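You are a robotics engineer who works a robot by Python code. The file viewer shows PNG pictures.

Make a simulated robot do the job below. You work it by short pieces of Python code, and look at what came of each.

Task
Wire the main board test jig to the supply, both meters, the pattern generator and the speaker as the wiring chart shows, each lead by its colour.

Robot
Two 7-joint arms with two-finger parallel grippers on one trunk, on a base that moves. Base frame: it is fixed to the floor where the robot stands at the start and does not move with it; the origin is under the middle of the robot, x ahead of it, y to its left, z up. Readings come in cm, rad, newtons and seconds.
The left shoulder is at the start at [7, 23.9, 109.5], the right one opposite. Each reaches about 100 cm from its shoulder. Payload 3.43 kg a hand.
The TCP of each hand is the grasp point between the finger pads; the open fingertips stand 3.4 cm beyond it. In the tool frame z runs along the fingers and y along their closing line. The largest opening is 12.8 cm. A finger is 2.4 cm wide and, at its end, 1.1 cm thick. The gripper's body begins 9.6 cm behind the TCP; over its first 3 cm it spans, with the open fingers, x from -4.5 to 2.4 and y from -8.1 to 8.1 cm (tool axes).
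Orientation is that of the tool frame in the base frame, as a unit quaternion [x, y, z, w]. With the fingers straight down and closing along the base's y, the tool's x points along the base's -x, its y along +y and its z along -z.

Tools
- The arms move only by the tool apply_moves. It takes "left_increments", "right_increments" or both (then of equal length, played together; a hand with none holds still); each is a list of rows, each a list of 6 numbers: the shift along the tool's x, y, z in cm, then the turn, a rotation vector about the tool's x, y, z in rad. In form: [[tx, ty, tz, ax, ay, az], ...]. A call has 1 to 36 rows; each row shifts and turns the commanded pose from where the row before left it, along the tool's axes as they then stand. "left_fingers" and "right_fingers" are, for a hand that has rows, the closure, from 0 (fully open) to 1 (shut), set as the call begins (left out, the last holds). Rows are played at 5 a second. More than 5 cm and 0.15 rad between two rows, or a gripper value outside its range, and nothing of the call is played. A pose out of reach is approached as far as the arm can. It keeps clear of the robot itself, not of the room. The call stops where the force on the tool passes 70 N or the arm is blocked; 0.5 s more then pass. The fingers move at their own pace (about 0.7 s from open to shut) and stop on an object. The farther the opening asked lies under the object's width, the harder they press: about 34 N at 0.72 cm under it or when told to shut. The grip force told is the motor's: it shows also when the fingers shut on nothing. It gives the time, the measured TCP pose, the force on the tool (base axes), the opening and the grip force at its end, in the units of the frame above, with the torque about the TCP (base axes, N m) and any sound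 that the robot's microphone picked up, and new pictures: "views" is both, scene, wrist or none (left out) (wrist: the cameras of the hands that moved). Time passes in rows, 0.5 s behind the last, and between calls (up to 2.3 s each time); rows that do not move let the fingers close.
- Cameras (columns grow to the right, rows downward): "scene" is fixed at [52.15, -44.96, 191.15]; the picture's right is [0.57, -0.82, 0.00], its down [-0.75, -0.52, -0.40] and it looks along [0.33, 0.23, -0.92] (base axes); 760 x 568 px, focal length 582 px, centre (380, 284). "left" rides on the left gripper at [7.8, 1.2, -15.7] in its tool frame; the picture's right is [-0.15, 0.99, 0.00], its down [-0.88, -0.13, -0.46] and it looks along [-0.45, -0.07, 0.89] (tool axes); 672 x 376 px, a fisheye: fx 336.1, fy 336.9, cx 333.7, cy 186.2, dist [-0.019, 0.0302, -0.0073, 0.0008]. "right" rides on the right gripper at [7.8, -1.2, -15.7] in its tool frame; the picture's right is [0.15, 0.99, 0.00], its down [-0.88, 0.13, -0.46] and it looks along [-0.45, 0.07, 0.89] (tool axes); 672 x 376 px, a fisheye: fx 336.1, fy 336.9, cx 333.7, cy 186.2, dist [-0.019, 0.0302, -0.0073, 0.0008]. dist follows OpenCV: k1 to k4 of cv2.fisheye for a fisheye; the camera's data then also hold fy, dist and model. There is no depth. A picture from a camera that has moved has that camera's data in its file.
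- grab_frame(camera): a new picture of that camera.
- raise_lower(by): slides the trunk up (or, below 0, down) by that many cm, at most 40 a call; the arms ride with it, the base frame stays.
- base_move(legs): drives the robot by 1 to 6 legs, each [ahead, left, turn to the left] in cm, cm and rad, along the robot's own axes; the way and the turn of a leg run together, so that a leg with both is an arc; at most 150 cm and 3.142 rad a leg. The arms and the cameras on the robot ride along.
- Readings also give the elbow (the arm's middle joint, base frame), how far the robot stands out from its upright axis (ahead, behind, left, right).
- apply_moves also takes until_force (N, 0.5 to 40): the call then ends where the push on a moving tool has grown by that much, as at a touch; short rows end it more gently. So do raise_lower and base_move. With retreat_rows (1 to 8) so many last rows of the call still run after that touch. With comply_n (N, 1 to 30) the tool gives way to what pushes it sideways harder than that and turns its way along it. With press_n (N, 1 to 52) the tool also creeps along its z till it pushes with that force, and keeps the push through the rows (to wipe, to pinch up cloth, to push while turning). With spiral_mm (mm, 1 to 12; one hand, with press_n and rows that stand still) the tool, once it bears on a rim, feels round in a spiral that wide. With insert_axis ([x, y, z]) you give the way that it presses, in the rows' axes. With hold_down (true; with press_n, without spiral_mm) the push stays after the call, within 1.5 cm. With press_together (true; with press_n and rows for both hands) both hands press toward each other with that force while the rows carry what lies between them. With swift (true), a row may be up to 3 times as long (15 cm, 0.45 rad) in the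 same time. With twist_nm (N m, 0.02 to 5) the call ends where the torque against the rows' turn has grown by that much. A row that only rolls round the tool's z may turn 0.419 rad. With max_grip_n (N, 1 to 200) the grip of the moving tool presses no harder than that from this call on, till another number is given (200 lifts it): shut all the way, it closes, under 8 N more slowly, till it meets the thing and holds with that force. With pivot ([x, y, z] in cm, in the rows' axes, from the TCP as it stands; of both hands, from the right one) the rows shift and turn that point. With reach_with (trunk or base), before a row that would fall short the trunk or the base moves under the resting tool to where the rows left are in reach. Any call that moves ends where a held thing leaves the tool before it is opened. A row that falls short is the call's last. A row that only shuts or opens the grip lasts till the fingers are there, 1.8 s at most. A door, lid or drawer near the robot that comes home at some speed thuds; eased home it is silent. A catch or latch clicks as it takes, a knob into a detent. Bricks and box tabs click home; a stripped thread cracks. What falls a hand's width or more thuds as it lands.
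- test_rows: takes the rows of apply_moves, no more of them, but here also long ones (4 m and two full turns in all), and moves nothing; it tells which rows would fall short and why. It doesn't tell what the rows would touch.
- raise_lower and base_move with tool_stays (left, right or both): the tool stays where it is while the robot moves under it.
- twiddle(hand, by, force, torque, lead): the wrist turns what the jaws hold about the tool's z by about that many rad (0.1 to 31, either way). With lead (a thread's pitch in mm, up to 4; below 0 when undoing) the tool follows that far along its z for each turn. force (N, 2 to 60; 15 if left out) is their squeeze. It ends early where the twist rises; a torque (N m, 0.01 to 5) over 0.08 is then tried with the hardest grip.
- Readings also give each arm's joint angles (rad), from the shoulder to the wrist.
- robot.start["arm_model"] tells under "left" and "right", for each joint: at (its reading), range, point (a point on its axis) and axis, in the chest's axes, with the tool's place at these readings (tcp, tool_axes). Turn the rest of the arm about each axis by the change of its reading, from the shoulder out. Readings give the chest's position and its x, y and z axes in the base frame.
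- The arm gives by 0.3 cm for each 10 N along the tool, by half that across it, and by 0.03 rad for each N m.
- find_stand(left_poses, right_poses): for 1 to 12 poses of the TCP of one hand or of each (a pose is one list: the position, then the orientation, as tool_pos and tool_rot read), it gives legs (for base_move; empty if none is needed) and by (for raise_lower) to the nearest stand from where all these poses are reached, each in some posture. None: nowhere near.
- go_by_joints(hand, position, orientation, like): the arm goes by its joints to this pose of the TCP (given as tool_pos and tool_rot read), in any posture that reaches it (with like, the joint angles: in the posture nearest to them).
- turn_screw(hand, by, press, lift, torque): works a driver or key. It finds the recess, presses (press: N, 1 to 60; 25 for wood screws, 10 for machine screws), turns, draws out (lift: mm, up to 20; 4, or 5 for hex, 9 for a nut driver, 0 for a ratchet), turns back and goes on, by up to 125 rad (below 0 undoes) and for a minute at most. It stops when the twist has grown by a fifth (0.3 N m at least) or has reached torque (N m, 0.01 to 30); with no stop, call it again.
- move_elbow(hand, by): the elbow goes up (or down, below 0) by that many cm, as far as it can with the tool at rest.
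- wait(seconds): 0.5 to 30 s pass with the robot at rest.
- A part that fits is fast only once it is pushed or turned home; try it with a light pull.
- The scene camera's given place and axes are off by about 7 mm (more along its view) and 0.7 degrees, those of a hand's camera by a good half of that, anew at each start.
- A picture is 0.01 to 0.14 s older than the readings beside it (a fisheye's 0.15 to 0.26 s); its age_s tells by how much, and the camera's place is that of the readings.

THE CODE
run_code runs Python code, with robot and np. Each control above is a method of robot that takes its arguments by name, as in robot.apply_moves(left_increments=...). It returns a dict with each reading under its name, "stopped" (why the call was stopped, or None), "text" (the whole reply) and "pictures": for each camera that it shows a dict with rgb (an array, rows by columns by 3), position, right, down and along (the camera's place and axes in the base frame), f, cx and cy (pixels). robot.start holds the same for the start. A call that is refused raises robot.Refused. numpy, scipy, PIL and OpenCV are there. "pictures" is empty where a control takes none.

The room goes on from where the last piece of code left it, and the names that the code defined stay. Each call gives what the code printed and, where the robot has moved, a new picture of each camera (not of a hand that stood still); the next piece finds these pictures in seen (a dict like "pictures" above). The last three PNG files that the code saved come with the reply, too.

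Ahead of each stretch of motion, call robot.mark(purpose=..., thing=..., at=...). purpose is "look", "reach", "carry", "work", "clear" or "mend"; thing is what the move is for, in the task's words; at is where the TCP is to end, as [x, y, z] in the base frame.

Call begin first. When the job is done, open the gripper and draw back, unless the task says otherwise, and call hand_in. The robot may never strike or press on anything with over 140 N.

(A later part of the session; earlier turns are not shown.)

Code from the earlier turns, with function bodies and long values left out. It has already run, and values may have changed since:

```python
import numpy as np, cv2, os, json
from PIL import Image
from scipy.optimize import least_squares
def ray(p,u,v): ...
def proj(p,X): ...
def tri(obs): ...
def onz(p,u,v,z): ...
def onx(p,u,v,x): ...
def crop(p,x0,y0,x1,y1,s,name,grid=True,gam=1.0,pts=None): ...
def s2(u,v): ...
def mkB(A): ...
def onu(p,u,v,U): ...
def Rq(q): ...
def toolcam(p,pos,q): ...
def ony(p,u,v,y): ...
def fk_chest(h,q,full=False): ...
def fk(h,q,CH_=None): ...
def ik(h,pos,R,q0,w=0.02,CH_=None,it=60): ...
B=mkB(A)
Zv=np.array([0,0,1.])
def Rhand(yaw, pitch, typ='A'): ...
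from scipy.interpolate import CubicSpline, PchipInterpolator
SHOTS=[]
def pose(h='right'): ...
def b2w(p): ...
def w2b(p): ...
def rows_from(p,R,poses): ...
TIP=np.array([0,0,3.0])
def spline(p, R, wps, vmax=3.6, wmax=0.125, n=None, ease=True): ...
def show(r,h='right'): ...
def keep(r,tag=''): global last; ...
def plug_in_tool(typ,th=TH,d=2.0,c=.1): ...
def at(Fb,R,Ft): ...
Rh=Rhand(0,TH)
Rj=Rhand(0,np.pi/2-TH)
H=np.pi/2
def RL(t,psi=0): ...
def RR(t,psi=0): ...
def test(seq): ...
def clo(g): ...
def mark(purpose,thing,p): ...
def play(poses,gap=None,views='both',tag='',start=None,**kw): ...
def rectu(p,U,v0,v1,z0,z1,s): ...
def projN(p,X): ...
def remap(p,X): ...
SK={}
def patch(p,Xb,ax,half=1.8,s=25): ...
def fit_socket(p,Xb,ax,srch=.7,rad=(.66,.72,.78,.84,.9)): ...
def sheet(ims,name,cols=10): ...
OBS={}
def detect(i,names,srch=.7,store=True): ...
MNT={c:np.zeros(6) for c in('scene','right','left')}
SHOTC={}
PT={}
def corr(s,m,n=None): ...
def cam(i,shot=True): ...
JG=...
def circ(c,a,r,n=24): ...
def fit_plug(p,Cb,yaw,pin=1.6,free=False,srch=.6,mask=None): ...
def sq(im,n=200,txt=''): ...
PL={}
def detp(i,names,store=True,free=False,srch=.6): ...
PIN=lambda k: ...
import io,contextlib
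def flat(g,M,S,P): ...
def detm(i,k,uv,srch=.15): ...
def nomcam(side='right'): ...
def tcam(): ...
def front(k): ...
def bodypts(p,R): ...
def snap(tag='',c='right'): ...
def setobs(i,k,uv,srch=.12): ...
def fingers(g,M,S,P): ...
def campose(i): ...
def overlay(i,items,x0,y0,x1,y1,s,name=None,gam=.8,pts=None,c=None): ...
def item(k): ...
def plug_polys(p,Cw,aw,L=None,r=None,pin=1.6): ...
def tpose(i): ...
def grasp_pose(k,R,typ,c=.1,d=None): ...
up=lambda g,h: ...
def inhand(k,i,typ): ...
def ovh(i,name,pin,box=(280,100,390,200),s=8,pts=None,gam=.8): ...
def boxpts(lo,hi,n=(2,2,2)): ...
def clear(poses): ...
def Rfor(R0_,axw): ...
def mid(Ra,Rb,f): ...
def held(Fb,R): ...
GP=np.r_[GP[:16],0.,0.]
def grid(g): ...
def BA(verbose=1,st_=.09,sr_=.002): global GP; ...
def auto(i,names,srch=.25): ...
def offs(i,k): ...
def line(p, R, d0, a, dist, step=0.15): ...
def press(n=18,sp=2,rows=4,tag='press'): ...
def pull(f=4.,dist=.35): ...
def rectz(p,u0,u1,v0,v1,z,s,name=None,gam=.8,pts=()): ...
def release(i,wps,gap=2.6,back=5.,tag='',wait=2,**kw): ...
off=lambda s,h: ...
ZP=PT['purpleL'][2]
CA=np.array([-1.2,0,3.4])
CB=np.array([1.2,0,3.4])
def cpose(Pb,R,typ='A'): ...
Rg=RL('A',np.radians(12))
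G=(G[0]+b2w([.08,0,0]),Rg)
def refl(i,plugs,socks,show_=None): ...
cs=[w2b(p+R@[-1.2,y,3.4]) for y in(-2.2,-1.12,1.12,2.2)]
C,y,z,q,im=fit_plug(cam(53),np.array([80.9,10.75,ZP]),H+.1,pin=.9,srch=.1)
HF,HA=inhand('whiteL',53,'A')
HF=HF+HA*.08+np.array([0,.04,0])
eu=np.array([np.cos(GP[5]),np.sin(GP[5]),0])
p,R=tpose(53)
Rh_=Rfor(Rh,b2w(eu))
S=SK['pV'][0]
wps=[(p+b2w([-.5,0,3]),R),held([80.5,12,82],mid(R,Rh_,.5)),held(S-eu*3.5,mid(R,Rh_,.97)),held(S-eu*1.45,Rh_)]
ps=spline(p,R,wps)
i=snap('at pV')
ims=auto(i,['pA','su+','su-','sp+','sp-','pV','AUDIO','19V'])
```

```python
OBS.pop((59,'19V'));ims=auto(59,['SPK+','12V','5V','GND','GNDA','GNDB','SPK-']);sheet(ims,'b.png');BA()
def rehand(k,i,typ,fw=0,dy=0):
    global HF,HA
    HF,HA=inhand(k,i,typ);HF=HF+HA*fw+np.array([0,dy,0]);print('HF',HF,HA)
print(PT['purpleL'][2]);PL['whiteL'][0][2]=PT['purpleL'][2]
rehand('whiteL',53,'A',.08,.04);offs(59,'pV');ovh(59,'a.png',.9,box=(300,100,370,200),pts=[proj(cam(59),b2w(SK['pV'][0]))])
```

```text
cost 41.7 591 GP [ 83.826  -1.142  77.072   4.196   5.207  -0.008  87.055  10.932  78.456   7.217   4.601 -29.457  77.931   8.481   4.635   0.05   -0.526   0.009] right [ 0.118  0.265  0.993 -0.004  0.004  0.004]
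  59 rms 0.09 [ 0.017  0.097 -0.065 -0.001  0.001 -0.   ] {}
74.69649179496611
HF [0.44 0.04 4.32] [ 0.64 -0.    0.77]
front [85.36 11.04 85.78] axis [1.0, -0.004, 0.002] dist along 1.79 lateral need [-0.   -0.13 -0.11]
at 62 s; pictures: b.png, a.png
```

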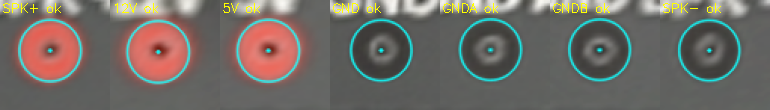

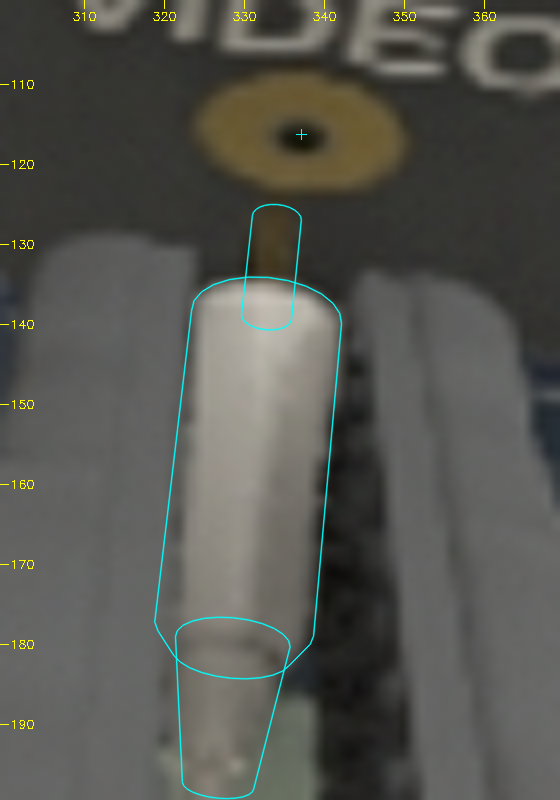

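```python
def feed(i,k,pin,socks,label,f=6.,step=.2,extra=(0,0,0)):
    p,R=tpose(i);d,t=offs(i,k);a=eu if SK[k][1]==0 else np.array([0,0,-1.])
    mark('work',label,held(SK[k][0],R)[0])
    r=play(line(p,R,d+np.array(extra),a,t-.15,step),start=(p,R),until_force=f,tag='in '+k,views='none');j=snap('in '+k)
    auto(j,socks);BA(0);d,t=offs(j,k);return j,t
def home(k,socks,n=24,rows=5):
    r=press(n,0,rows,tag='home '+k);j=snap('home '+k);auto(j,socks);BA(0);d,t=offs(j,k);return j,t
socks=['pA','sp+','sp-','AUDIO','SPK+','12V','5V','GND','GNDA','GNDB','SPK-']
j,t=feed(59,'pV',.9,socks,'push white lead plug into pattern generator VIDEO')
if t<.75:j,t=home('pV',socks)
ovh(j,'a.png',.9,box=(290,100,380,200),pts=[proj(cam(j),b2w(SK['pV'][0]))])
```

```text
front [85.36 11.04 85.78] axis [1.0, -0.004, 0.002] dist along 1.79 lateral need [-0.   -0.13 -0.11]
t=64.0 stop=stopped in row 9 (right hand): the force on the tool changed by as much as was asked; the commanded pose now lies on the row's line, as far along as the tool got right tcpB=[82.99 10.92 88.11] zB=[ 0.77 -0.01 -0.64] F=[ 1.08  1.83 -0.2 ] gap=1.04 grip=34.5 q=[ 1.34  0.23 -1.37  1.4  -2.67  1.46  1.33] elbB=[ 53.12 -20.74 100.85]
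   right joints allow a turn about the tool's z of: [1.745, -4.887] | stopped in row 9 (right hand): the force on the tool changed by as much as was asked; the commanded pose now lies on the row's line, as far along as the tool got
   err [-0.42 -0.05  0.01] [0.003, 0.005, -0.001] rows 9
  shot 60 right in pV
front [86.65 10.91 85.7 ] axis [1.0, -0.006, -0.002] dist along 0.52 lateral need [ 0.    0.01 -0.04]
  shot 61 scene home pV
  shot 62 right home pV
t=65.3 stop=None right tcpB=[83.72 11.13 88.15] zB=[ 0.76 -0.01 -0.65] F=[-20.64  -2.28   0.5 ] gap=1.04 grip=34.4 q=[ 1.35  0.21 -1.36  1.35 -2.65  1.44  1.31] elbB=[ 53.2  -20.2  100.92]
   right joints allow a turn about the tool's z of: [1.745, -4.887] | heard: snap
  shot 63 right home pV
front [87.2  10.88 85.69] axis [1.0, -0.011, -0.013] dist along -0.05 lateral need [-0.    0.02 -0.02]
at 65 s; pictures: scene, right, a.png
```

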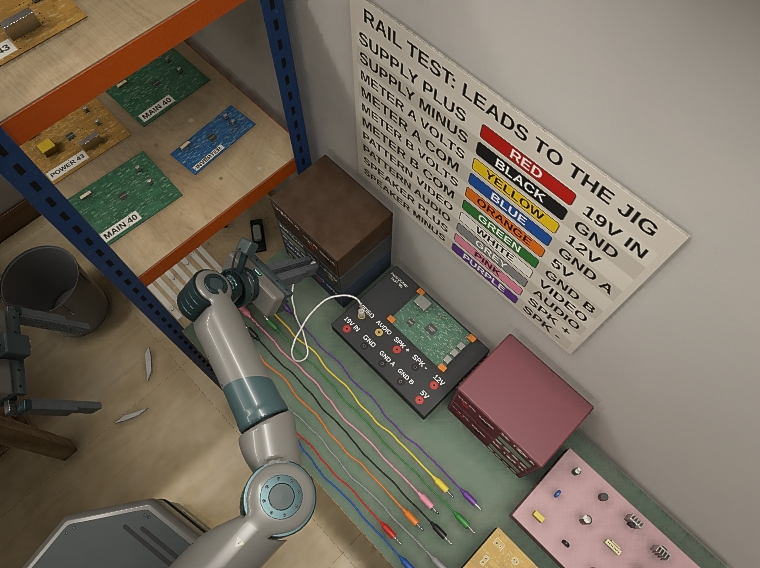

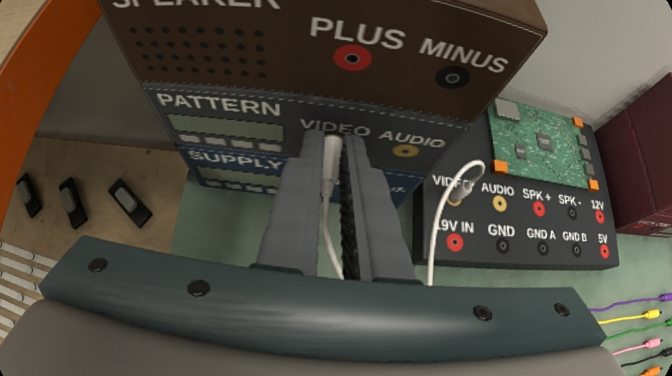

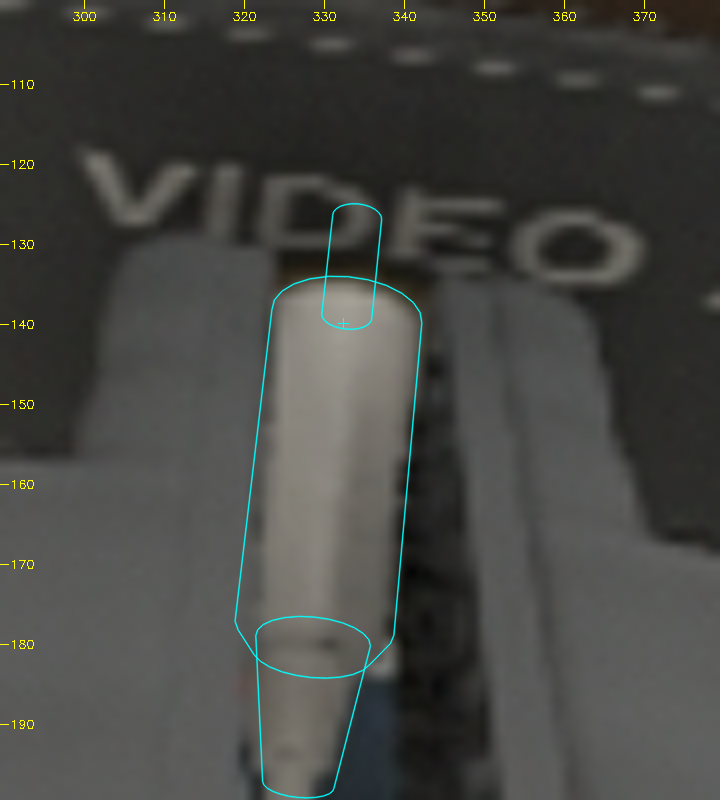

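```python
BA();ZP=PT['purpleL'][2];ZB=ZP-.57;print(ZP)
for k in PT:
    if k[:-1]!='white':PL[k][0]=PT[k].copy()
LOC={}
def locate(i,socks=(),plugs=(),name=None,st_=.1,sr_=.0025):
    ob=[];ims=[];SHOTC[i]=np.zeros(6)
    for k in socks:
        c=cam(i);uv=proj(c,b2w(SK[k][0]))
        if not(10<uv[0]<662 and 10<uv[1]<366):continue
        uv,X,rad,q,im=fit_socket(c,*SK[k],srch=.25);ok=abs(rad-.805)<.035 and np.linalg.norm(X-SK[k][0])<.45 and q>6
        if ok:ob.append((k,SK[k][0],uv,.35))
        ims.append(sq((255*(im/255.)**.7).astype(np.uint8),110,f'{k} {"ok" if ok else "NO"}'))
    for k in plugs:
        try:C,y,z,q,im=fit_plug(cam(i),*PL[k],pin=PIN(k),srch=.2)
        except Exception as e:continue
        ob.append((k,PL[k][0],proj(cam(i),b2w(C)),.6));ims.append(sq(im,110,k))
    if name and ims:sheet(ims,name,12)
    if not ob:print('  nothing to locate by');return
    X=np.array([o[1] for o in ob])@B.T;U=np.array([o[2] for o in ob]);sg=np.array([o[3] for o in ob])[:,None]
    f=lambda n:np.r_[((projN(corr(SHOTS[i],MNT['right'],n),X)-U)/sg).ravel(),n/[st_,st_,st_,sr_,sr_,sr_]]
    o=least_squares(f,np.zeros(6),loss='cauchy',f_scale=2.,x_scale=[1,1,1,.02,.02,.02]);SHOTC[i]=o.x;e=o.fun[:-6].reshape(-1,2)*sg;LOC[i]=ob
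    print('  loc',i,len(ob),'rms',round(float(np.sqrt((e**2).mean())),2),o.x[:3],{b[0]:np.round(x,1).tolist() for b,x in zip(ob,e) if np.hypot(*x)>1})
def scene_plugs(names,i=None,srch=.45,upd=True,name='b.png'):
    i=i or max(j for j,s in enumerate(SHOTS) if s['cam']=='scene');ims=[]
    for k in names:
        C,y,z,q,im=fit_plug(cam(i),*PL[k],pin=PIN(k),srch=srch);ims.append(sq(im,140,k));print(k,C,round(y,3),'moved',z[:2],round(q,1))
        if upd and np.hypot(*z[:2])>.15:PL[k]=[C,y]
    sheet(ims,name)
scene_plugs(['purpleR','yellowR','greenR','pinkR','blackR','orangeR','redR'])
k='purpleR';Rg=RR('B');G=grasp_pose(k,Rg,'B',c=0);pre=(G[0]+b2w([0,1.5,4.]),Rg)
p,R=tpose(63);tp=lambda Pb,R:(b2w(Pb)-R@TIP,R)
ps,s0=release(63,[tp([77,-3,92],mid(R,Rg,.25)),tp([76.5,-28,88],mid(R,Rg,.8)),pre],back=6);print(len(ps),clear(ps[2:]),clear([G]))
print(robot.test_rows(right_increments=rows_from(*s0,ps))['text'])
```

```text
cost 45.3 647 GP [ 83.818  -1.15   77.084   4.193   5.206  -0.008  87.049  10.926  78.447   7.224   4.6   -29.46   77.937   8.48    4.634   0.051  -0.518   0.011] right [ 0.118  0.274  0.997 -0.003  0.004  0.004]
  63 rms 0.1 [-0.106 -0.004  0.029  0.001 -0.001 -0.001] {}
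74.70442957384837
purpleR [ 77.36 -41.09  74.71] -1.57 moved [ 0.04 -0.03] 23.0
yellowR [ 75.36 -35.89  74.7 ] -1.577 moved [-0.02 -0.  ] 25.3
greenR [ 73.49 -42.73  74.71] -1.573 moved [0.01 0.03] 15.1
pinkR [ 71.25 -35.86  74.71] -1.587 moved [-0.03 -0.01] 19.5
blackR [ 69.15 -41.    74.69] -1.577 moved [-0.01 -0.03] 23.2
orangeR [ 67.14 -35.79  74.71] -1.57 moved [-0.01 -0.01] 22.0
redR [ 62.59 -34.39  74.71] -1.572 moved [-0.    0.01] 23.7
24 {'Rstack': (2.5, 21)} {'Rstack': (2.5, 0)}
every row is in reach
at 65 s; pictures: scene, b.png
```

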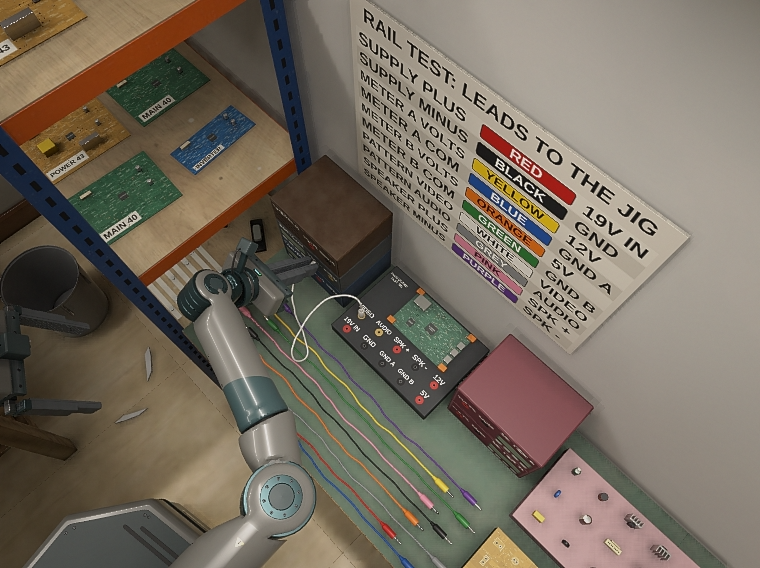

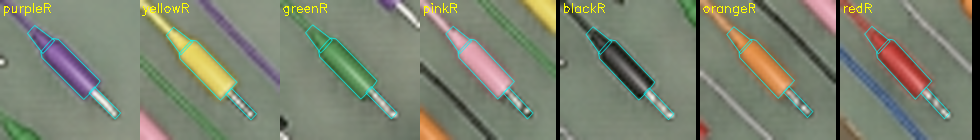

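```python
def letgo(i,thing,back=5.,gap=2.4,lift=0.):
    p,R=tpose(i);e=(p-R[:,2]*back+Zv*lift,R)
    ps=[(p,R)]*2+[(p+(e[0]-p)*f,R) for f in(.2,.55,1.)]
    mark('clear',thing,e[0]);r=play(ps,start=(p,R),gap=gap,views='none');return e
def travel(s0,wps,thing,final,purpose='reach',gap=None,tag='',**kw):
    ps=spline(*s0,wps,**kw);c=clear(ps);print('clear',c,len(ps))
    assert all(v[0]>.8 for v in c.values()),c
    t=robot.test_rows(right_increments=rows_from(*s0,ps))['text'];assert 'every row is in reach' in t,t
    mark(purpose,thing,final);r=play(ps,start=s0,gap=gap,tag=tag);return snap(tag)
e=letgo(63,'white lead plug in pattern generator VIDEO',back=5.5)
i=travel(e,[tp([77,-3,92],mid(R,Rg,.25)),tp([76.5,-28,88],mid(R,Rg,.8)),pre],'purple lead, right plug',G[0],tag='pre purpleR')
locate(i,['BV','BC','AV','AC'],['purpleR','greenR','blackR'],'b.png')
overlay(i,[item(k) for k in('purpleR','greenR')],220,20,460,200,5,'a.png')
```

```text
t=68.4 stop=None right tcpB=[80.37 10.87 91.69] zB=[ 0.77 -0.01 -0.64] F=[ 0.02 -0.1   0.1 ] gap=2.46 grip=0.1 q=[ 1.41  0.25 -1.4   1.52 -2.61  1.55  1.4 ] elbB=[ 53.95 -21.81 103.89]
   right joints allow a turn about the tool's z of: [1.745, -5.061]
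   err [ 0.91 -0.17 -0.06] [0.002, -0.014, -0.003] rows 5
clear {'Rstack': (2.5, 19)} 20
  shot 64 scene pre purpleR
  shot 65 right pre purpleR
t=72.9 stop=None right tcpB=[ 78.5  -37.47  81.1 ] zB=[ 0.01 -0.76 -0.65] F=[-0.73 -0.44  0.2 ] gap=2.46 grip=0.0 q=[ 1.64  0.59 -2.13  1.16 -1.94  1.71 -0.78] elbB=[ 51.74 -36.52 110.59]
   right joints allow a turn about the tool's z of: [4.014, -2.269]
   err [ 1.18 -0.29 -0.14] [0.009, -0.013, 0.003] rows 20
  shot 66 right pre purpleR
  loc 66 5 rms 0.25 [-0.02  0.17 -0.2 ] {}
at 73 s; pictures: scene, right, b.png, a.png
```

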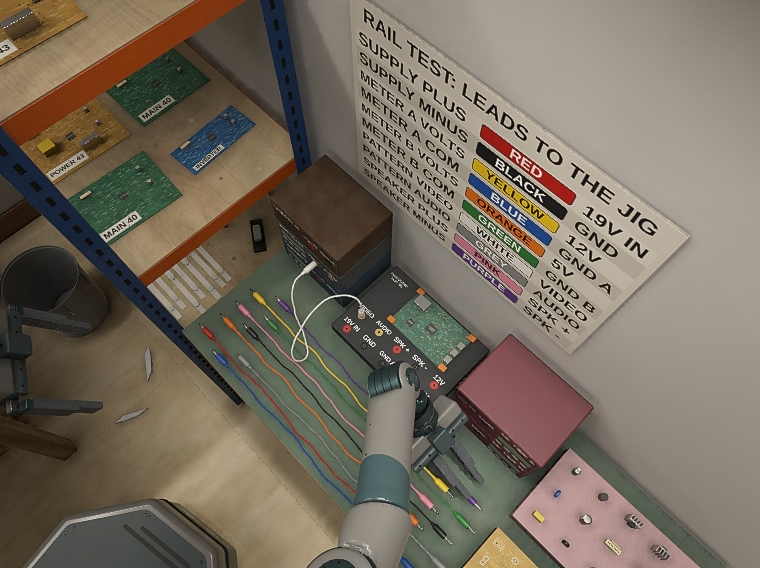

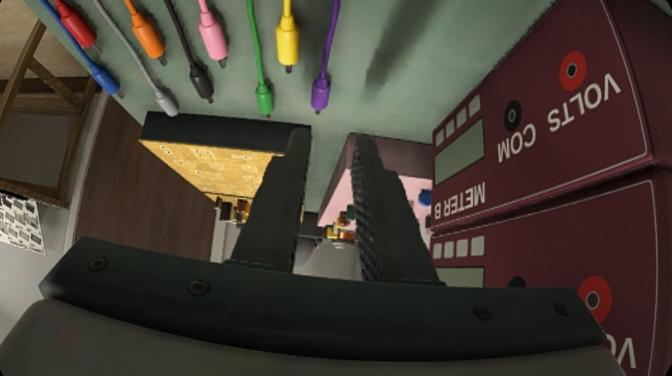

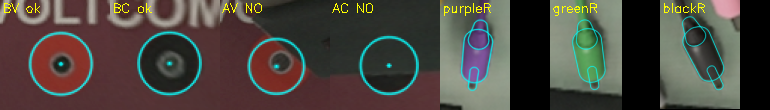

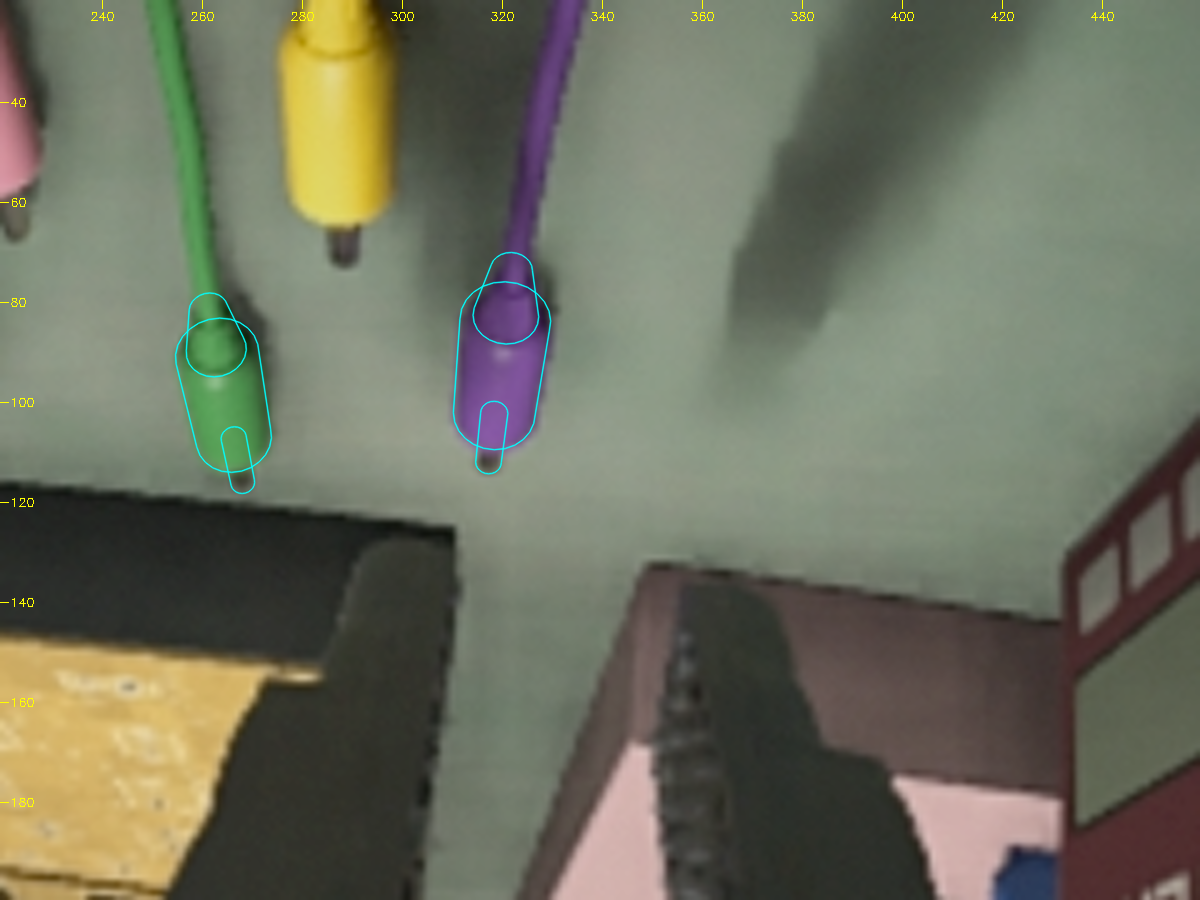

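```python
def descend(i,k,Rg,typ,side=0.,gap=None,d=None,pre_h=1.6):
    p,R=tpose(i);G=grasp_pose(k,Rg,typ,c=0,d=d);l=Rg[:,1]*np.sign(w2b(Rg[:,1])[0]+1e-9);G=(G[0]+l*side,Rg)
    ps=spline(p,R,[up(G,pre_h),up(G,.6)],vmax=1.5,ease=False)+[up(G,h) for h in[.35,.2,.1,0,-.1,-.2,-.3,-.4]]
    r=play(ps,start=(p,R),gap=gap,until_force=4.,tag='touch '+k,views='none');return snap('touch '+k)
def corner(i,typ):
    p,R=tpose(i);c=w2b(p+R@(CA if typ=='A' else CB));print('corner',c,'above mat',round(c[2]-ZB,2));return c
def grip(i,k,typ):
    p,R=tpose(i);r=play([(p,R)]*3,start=(p,R),gap=0,tag='grip '+k,views='none');j=snap('grip '+k);rehand(k,i,typ);return j
i=descend(66,'purpleR',Rg,'B',gap=2.1)
locate(i,['BV','BC'],['greenR','blackR','pinkR'],'b.png');c=corner(i,'B')
if c[2]-ZB<.15:
    j=grip(i,'purpleR','B');ovh(j,'a.png',1.6)
```

```text
t=76.0 stop=stopped in row 8 (right hand): the force on the tool changed by as much as was asked; the commanded pose now lies on the row's line, as far along as the tool got right tcpB=[ 77.35 -38.69  77.04] zB=[ 0.   -0.77 -0.64] F=[ 0.82 -0.05  1.4 ] gap=2.18 grip=0.1 q=[ 1.58  0.59 -2.15  1.15 -1.96  1.67 -0.75] elbB=[ 51.87 -36.68 108.53]
   right joints allow a turn about the tool's z of: [4.014, -2.269] | stopped in row 8 (right hand): the force on the tool changed by as much as was asked; the commanded pose now lies on the row's line, as far along as the tool got
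   err [ 0.02 -0.02  0.2 ] [-0.008, -0.0, 0.001] rows 11
  shot 67 right touch purpleR
  loc 67 5 rms 0.28 [ 0.05 -0.01  0.1 ] {}
corner [ 77.35 -40.55  74.08] above mat -0.06
t=77.0 stop=None right tcpB=[ 77.3  -38.69  77.04] zB=[ 0.   -0.77 -0.64] F=[ 1.16 -0.19  0.6 ] gap=1.03 grip=34.5 q=[ 1.58  0.59 -2.15  1.16 -1.96  1.68 -0.75] elbB=[ 51.87 -36.68 108.53]
   right joints allow a turn about the tool's z of: [4.014, -2.269]
   err [-0.05 -0.01 -0.13] [0.0, -0.001, 0.001] rows 3
  shot 68 right grip purpleR
HF [-0.47  0.    4.44] [-0.64  0.    0.77]
at 77 s; pictures: scene, right, b.png, a.png
```

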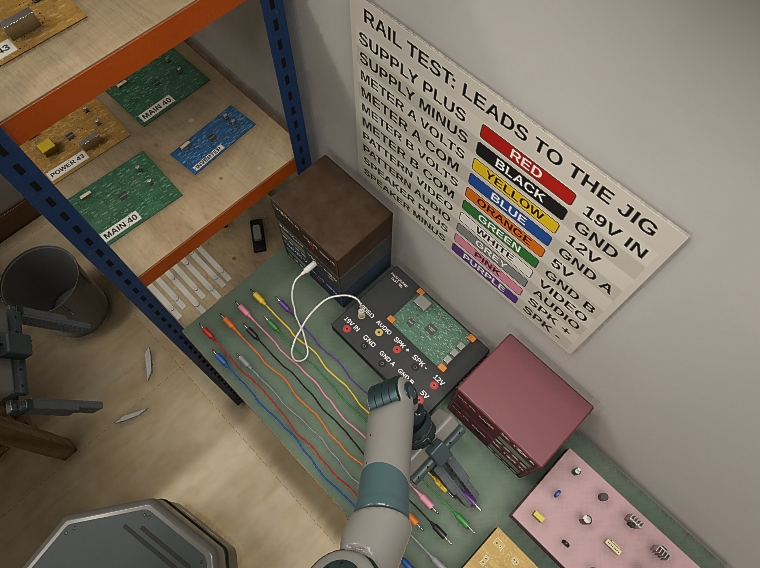

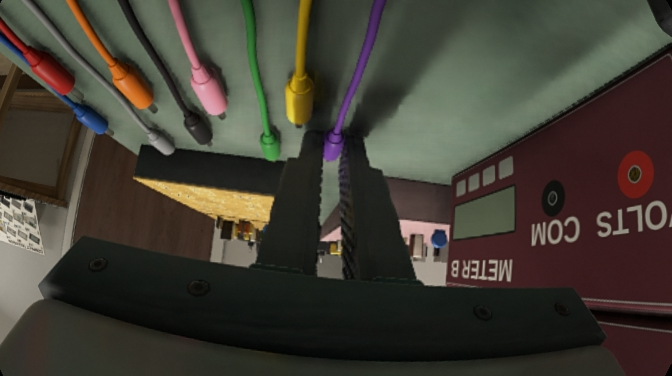

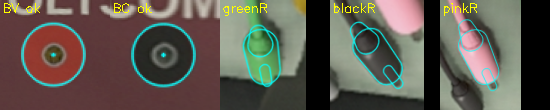

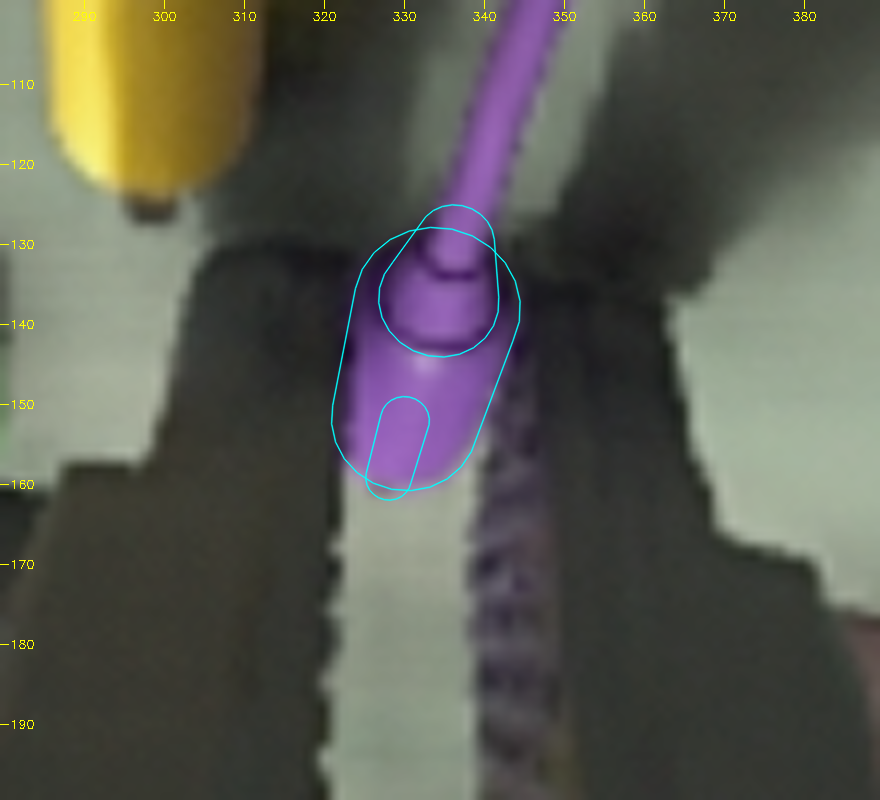

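```python
JS=list(JG)
p,R=tpose(67);Rj_=Rfor(Rj,-Zv);S=SK['SPK-'][0]
wps=[(p+b2w([-.3,1.2,3]),R),held([79,-31,82],mid(R,Rj_,.45)),held(S+[-2,-1.5,4.5],mid(R,Rj_,.95)),held(S+[0,0,2.2],Rj_)]
i=travel((p,R),wps,'purple lead plug to jig SPK -',held(S,Rj_)[0],'carry',tag='at SPK-')
locate(i,['AUDIO','SPK+','12V','5V','GND','GNDA','19V','pA','pV'],[],'b.png');offs(i,'SPK-')
ovh(i,'a.png',1.6,pts=[proj(cam(i),b2w(S))])
```

```text
clear {'Rstack': (2.1, 3)} 20
  shot 69 scene at SPK-
  shot 70 right at SPK-
t=81.5 stop=None right tcpB=[ 85.27 -16.78  83.09] zB=[ 0.64  0.   -0.77] F=[ 0.34  0.37 -0.3 ] gap=1.03 grip=34.2 q=[ 1.48  0.76 -1.65  1.56 -2.28  1.09  1.19] elbB=[ 48.75 -43.04 106.42]
   right joints allow a turn about the tool's z of: [2.443, -4.538]
   err [-0.16  0.02  0.08] [0.002, -0.001, 0.005] rows 20
  shot 71 right at SPK-
  loc 71 6 rms 0.05 [-0.02  0.05 -0.03] {}
front [ 87.73 -16.72  79.34] axis [0.001, 0.002, -1.0] dist along 2.26 lateral need [ 0.15 -0.09 -0.  ]
at 82 s; pictures: scene, right, b.png, a.png
```

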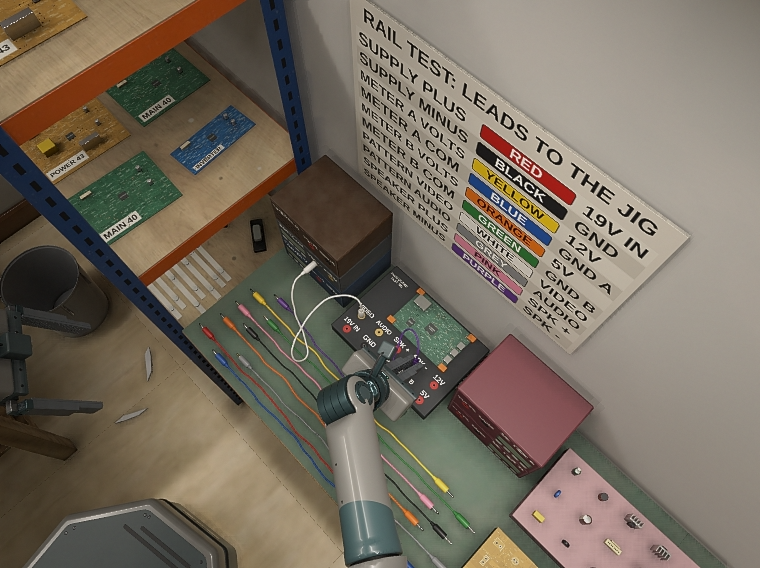

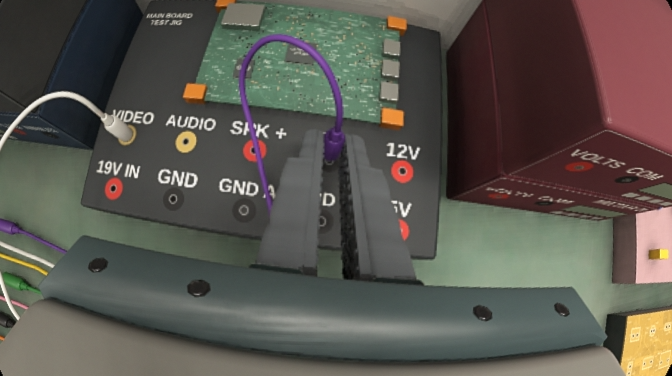

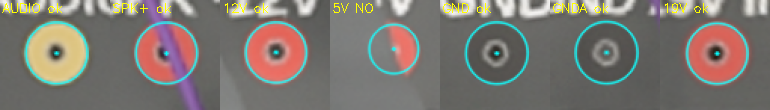

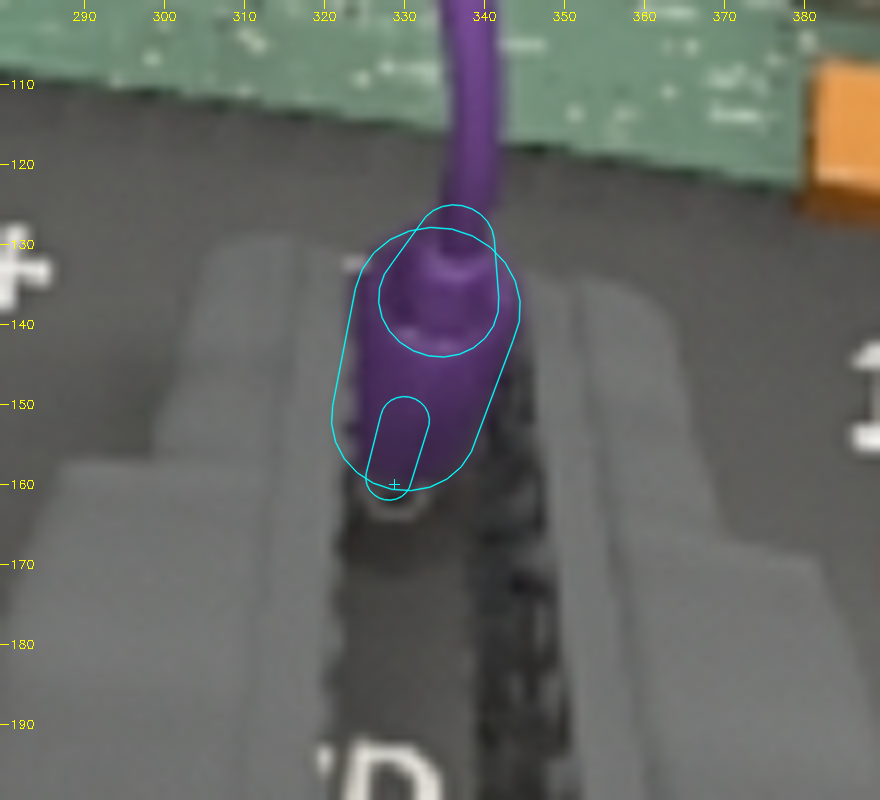

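```python
def feed(i,k,pin,socks,label,f=6.,step=.22,extra=(0,0,0)):
    p,R=tpose(i);d,t=offs(i,k);a=eu if SK[k][1]==0 else np.array([0,0,-1.])
    mark('work',label,held(SK[k][0],R)[0])
    r=play(line(p,R,d+np.array(extra),a,t-.15,step),start=(p,R),until_force=f,tag='in '+k,views='none');j=snap('in '+k)
    locate(j,socks);d,t=offs(j,k);return j,t
def seat(k,socks,t,f=20.,back=.15):
    n=int(np.ceil((t+1.5)/.18));rows=[[*map(float,HA*.18),0,0,0]]*n+[[*map(float,-HA*back),0,0,0],[0]*6]
    r=robot.apply_moves(right_increments=rows,until_force=f,retreat_rows=2,views='none');keep(r);show(r)
    j=snap('home '+k);locate(j,socks);d,t=offs(j,k);return j,t,r
socks=['AUDIO','12V','GND','GNDA','19V']
j,t=feed(71,'SPK-',1.6,socks,'push purple lead plug into jig SPK -')
if t<1.35:j,t,r=seat('SPK-',socks,t)
ovh(j,'a.png',1.6,box=(290,100,380,200),pts=[proj(cam(j),b2w(S))])
```

```text
front [ 87.73 -16.72  79.34] axis [0.001, 0.002, -1.0] dist along 2.26 lateral need [ 0.15 -0.09 -0.  ]
t=84.6 stop=stopped in row 10 (right hand): the force on the tool changed by as much as was asked; the commanded pose now lies on the row's line, as far along as the tool got right tcpB=[ 85.48 -16.68  81.34] zB=[ 0.64  0.   -0.77] F=[1.34 0.46 1.1 ] gap=1.03 grip=33.6 q=[ 1.46  0.76 -1.67  1.55 -2.3   1.07  1.22] elbB=[ 48.81 -42.81 105.68]
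   right joints allow a turn about the tool's z of: [2.443, -4.538] | stopped in row 10 (right hand): the force on the tool changed by as much as was asked; the commanded pose now lies on the row's line, as far along as the tool got
   err [0.06 0.15 0.38] [-0.0, -0.003, -0.006] rows 10
  shot 72 right in SPK-
  loc 72 5 rms 0.06 [-0.14  0.03 -0.03] {}
front [ 87.85 -16.8   77.74] axis [0.003, 0.003, -1.0] dist along 0.66 lateral need [ 0.03 -0.    0.  ]
t=88.1 stop=None right tcpB=[ 85.38 -16.87  80.74] zB=[ 0.65  0.   -0.76] F=[1.76 0.94 1.7 ] gap=1.03 grip=34.2 q=[ 1.44  0.76 -1.66  1.55 -2.33  1.06  1.23] elbB=[ 48.52 -42.8  105.42]
   right joints allow a turn about the tool's z of: [2.443, -4.712] | a touch in row 12; it went on from row 13 | heard: snap
  shot 73 right home SPK-
  loc 73 5 rms 0.05 [ 0.02  0.06 -0.03] {}
front [ 87.9  -16.79  77.16] axis [0.013, 0.005, -1.0] dist along 0.08 lateral need [-0.02 -0.01 -0.  ]
at 88 s; pictures: scene, right, a.png
```

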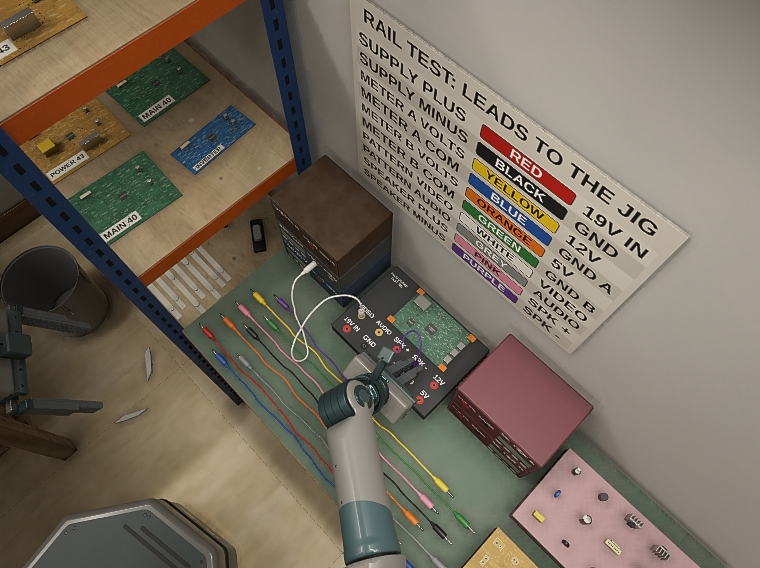

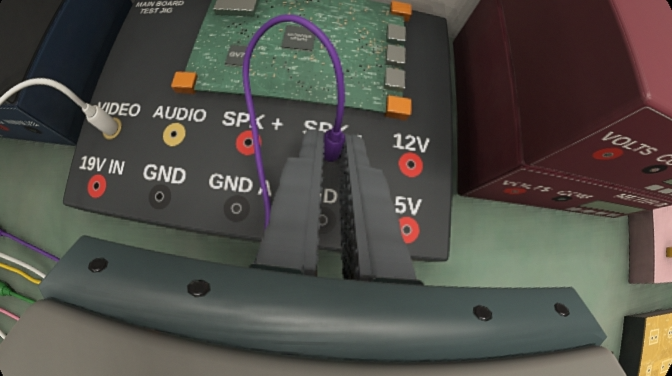

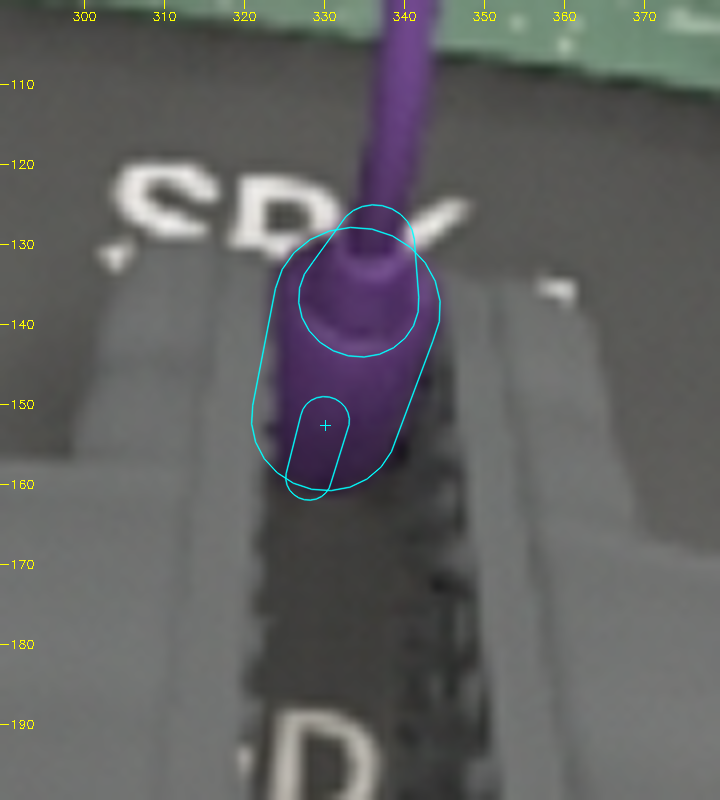

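```python
PL['purpleL']=[np.array([78.45,12.9,ZP]),H];scene_plugs(['purpleL','yellowL','greenL','pinkL','blackL'])
j=snap('left view','left');isc=max(j for j,s in enumerate(SHOTS) if s['cam']=='scene')
a=crop(SHOTS[isc],230,240,390,390,6,'a.png',gam=.8)
a=crop(SHOTS[j],280,100,440,270,6,None,gam=.7,grid=True);Image.fromarray(a).save('c.png')
```

```text
purpleL [78.63 13.28 74.7 ] 1.582 moved [0.18 0.38] 19.9
yellowL [75.75 18.04 74.71] 1.563 moved [ 0.01 -0.01] 26.1
greenL [73.78 11.16 74.71] 1.567 moved [0.01 0.02] 13.3
pinkL [71.66 18.01 74.71] 1.57 moved [ 0.02 -0.06] 19.1
blackL [69.56 12.9  74.7 ] 1.577 moved [-0.03  0.02] 19.4
  shot 74 left left view
at 88 s; pictures: b.png, a.png, c.png
```

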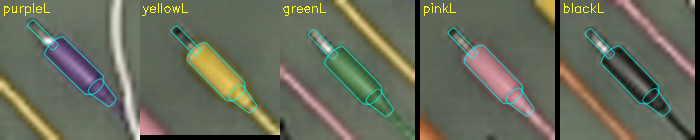

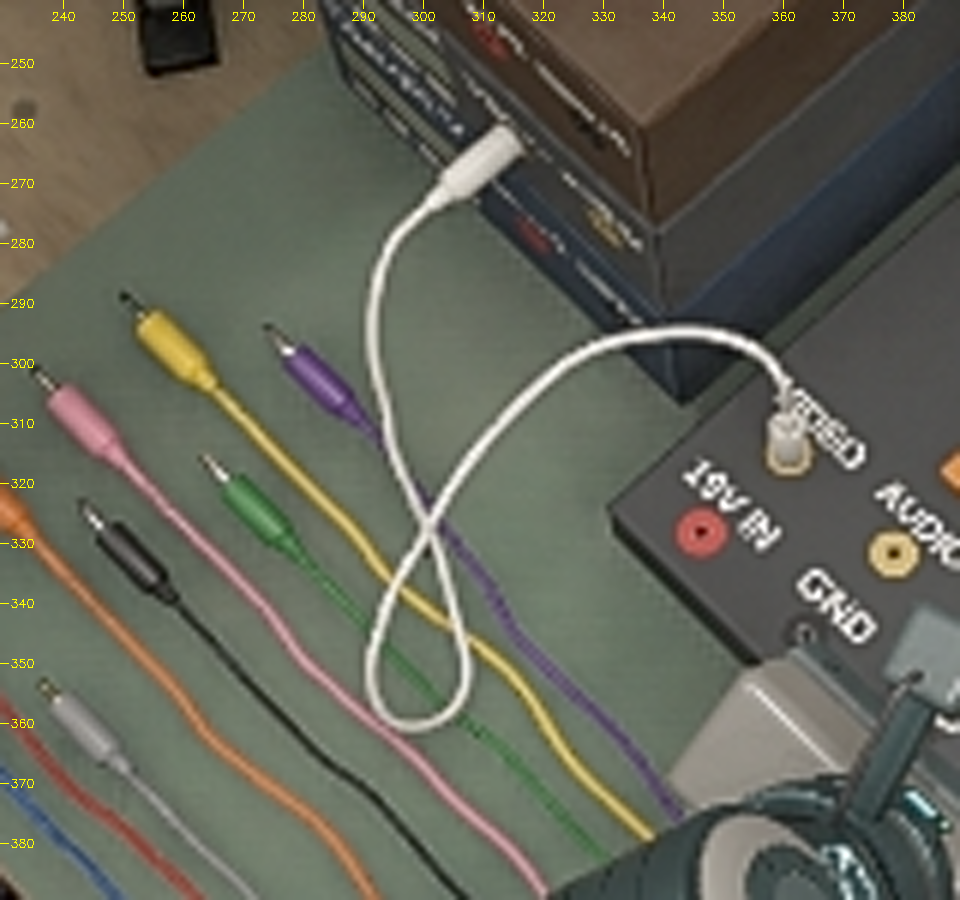

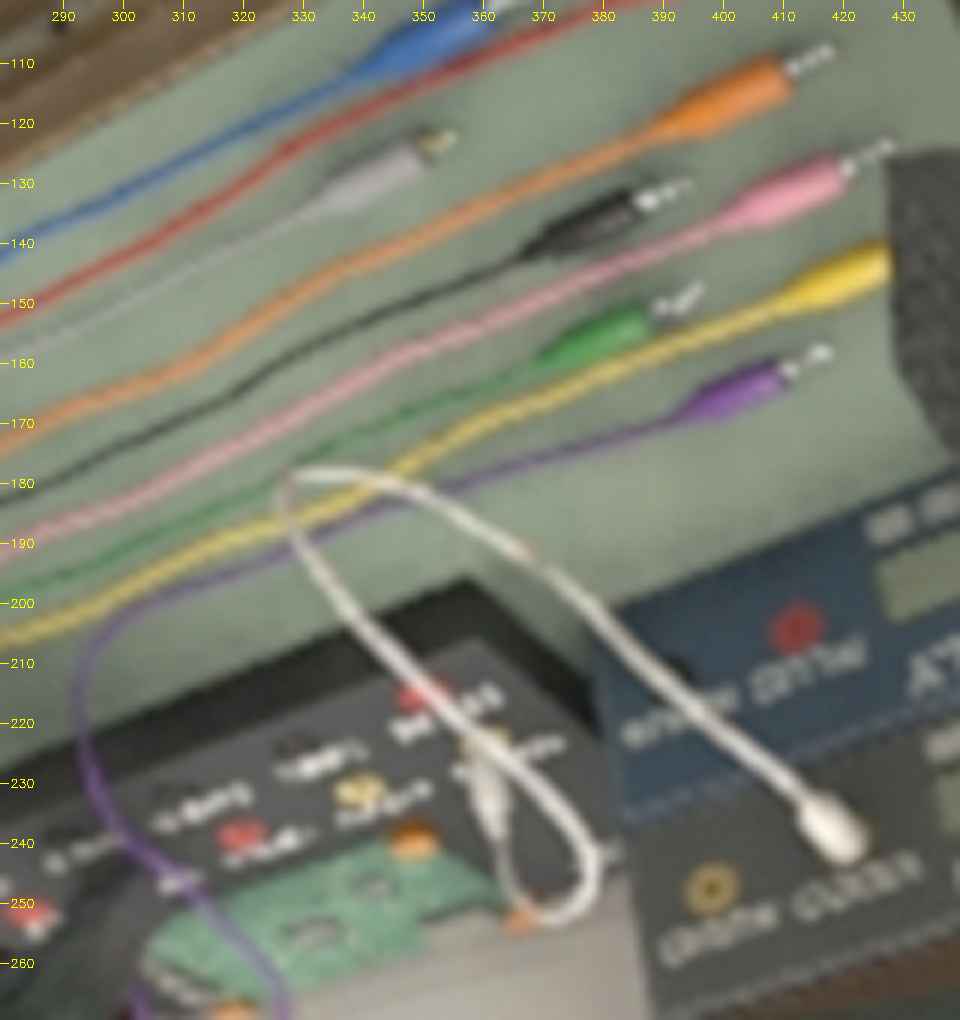

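```python
def dense(P,n=300):
    P=np.array(P,float);s=np.r_[0,np.cumsum(np.linalg.norm(np.diff(P,axis=0),axis=1))];return CubicSpline(s,P)(np.linspace(0,s[-1],n))
def curve3(c1,P1,c2,P2,n=120):
    A_=dense(P1,n);B_=dense(P2,n);r1=[ray(c1,*q) for q in A_];r2=[ray(c2,*q) for q in B_]
    o1=r1[0][0];o2=r2[0][0];D1=np.array([r[1] for r in r1]);D2=np.array([r[1] for r in r2]);N=np.cross(D1[:,None],D2[None]);E=np.abs(N@(o2-o1))/np.linalg.norm(N,axis=2)
    T=np.full((n+1,n+1),1e9);T[0,0]=0
    for a in range(n):
        for b in range(n):T[a+1,b+1]=E[a,b]+.05+min(T[a,b],T[a,b+1],T[a+1,b])
    a=b=n;path=[]
    while a>0 and b>0:
        path.append((a-1,b-1));m=np.argmin([T[a-1,b-1],T[a-1,b],T[a,b-1]]);a,b=[(a-1,b-1),(a-1,b),(a,b-1)][m]
    return np.array([w2b(tri([(c1,*A_[a]),(c2,*B_[b])])[0]) for a,b in path[::-1]])
Wc=curve3(cam(isc),[(301,273),(295,280),(292,292),(293,307),(297,320),(302,331),(306,345),(306.5,355),(303,360),(297,360.5),(292,355),(292.5,345),(297,335),(305,321),(316,307),(330,297),(345,294.5),(356,298),(361,305)],
 cam(74),[(412,232),(402,223),(390,213),(378,200),(365,190),(350,181),(337,178.5),(328,179.5),(327,185),(332,194),(342,206),(354,218),(368,229),(377,240),(377,249),(371,253),(365,249),(362.5,239)])
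print(Wc[::7])
```

```text
[[83.55 10.96 85.5 ]
 [81.24 10.69 85.24]
 [79.69  9.73 83.96]
 [78.59  8.66 82.26]
 [77.94  7.71 80.24]
 [77.41  6.3  78.18]
 [76.89  4.74 76.13]
 [75.98  3.09 74.69]
 [74.33  1.2  74.27]
 [71.9   1.17 77.43]
 [72.15  2.19 79.97]
 [73.68  2.85 81.48]
 [75.55  3.3  82.59]
 [77.82  3.84 83.38]
 [80.2   4.19 83.89]
 [82.63  4.11 84.32]
 [84.81  3.14 85.4 ]
 [87.    1.93 84.56]
 [88.09 -0.27 83.99]
 [88.25 -1.16 81.39]]
at 88 s; pictures: none, as the robot has not moved
```

```python
e=letgo(73,'purple lead plug in jig SPK -',back=6)
k='purpleL';Rg=RL('A',.08);G=grasp_pose(k,Rg,'A',c=0);pre=(G[0]+b2w([-2.8,-.3,3.2]),Rg);R=e[1]
i=travel(e,[tp([78,-13,89],mid(R,Rg,.2)),tp([73.5,6,89],mid(R,Rg,.85)),pre],'purple lead, left plug',G[0],tag='pre purpleL',gap=2.2)
locate(i,['pA','su+','su-'],['yellowL','pinkL','orangeL','blackL','redL'],'b.png')
overlay(i,[item(k) for k in('purpleL','yellowL')],220,40,500,260,5,'a.png')
```

```text
t=90.0 stop=None right tcpB=[ 81.69 -16.83  85.38] zB=[ 0.64 -0.   -0.77] F=[ 0.59  0.11 -1.2 ] gap=2.43 grip=0.1 q=[ 1.5   0.82 -1.63  1.71 -2.29  1.19  1.25] elbB=[ 47.96 -45.02 107.5 ]
   right joints allow a turn about the tool's z of: [2.443, -4.712]
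   err [ 0.18 -0.01 -0.06] [-0.005, 0.009, 0.001] rows 5
clear {} 16
  shot 75 scene pre purpleL
  shot 76 right pre purpleL
t=93.6 stop=None right tcpB=[75.79 10.65 80.27] zB=[ 0.05  0.76 -0.65] F=[-1.19  0.39 -0.1 ] gap=2.24 grip=0.0 q=[ 1.28  0.5  -1.44  1.25 -1.2   0.8  -0.83] elbB=[ 51.7  -32.46  99.25]
   right joints allow a turn about the tool's z of: [4.887, -2.094]
   err [ 0.11  0.04 -0.17] [-0.002, 0.017, 0.001] rows 16
  shot 77 right pre purpleL
  loc 77 8 rms 0.11 [ 0.09 -0.02 -0.08] {}
at 94 s; pictures: scene, right, b.png, a.png
```

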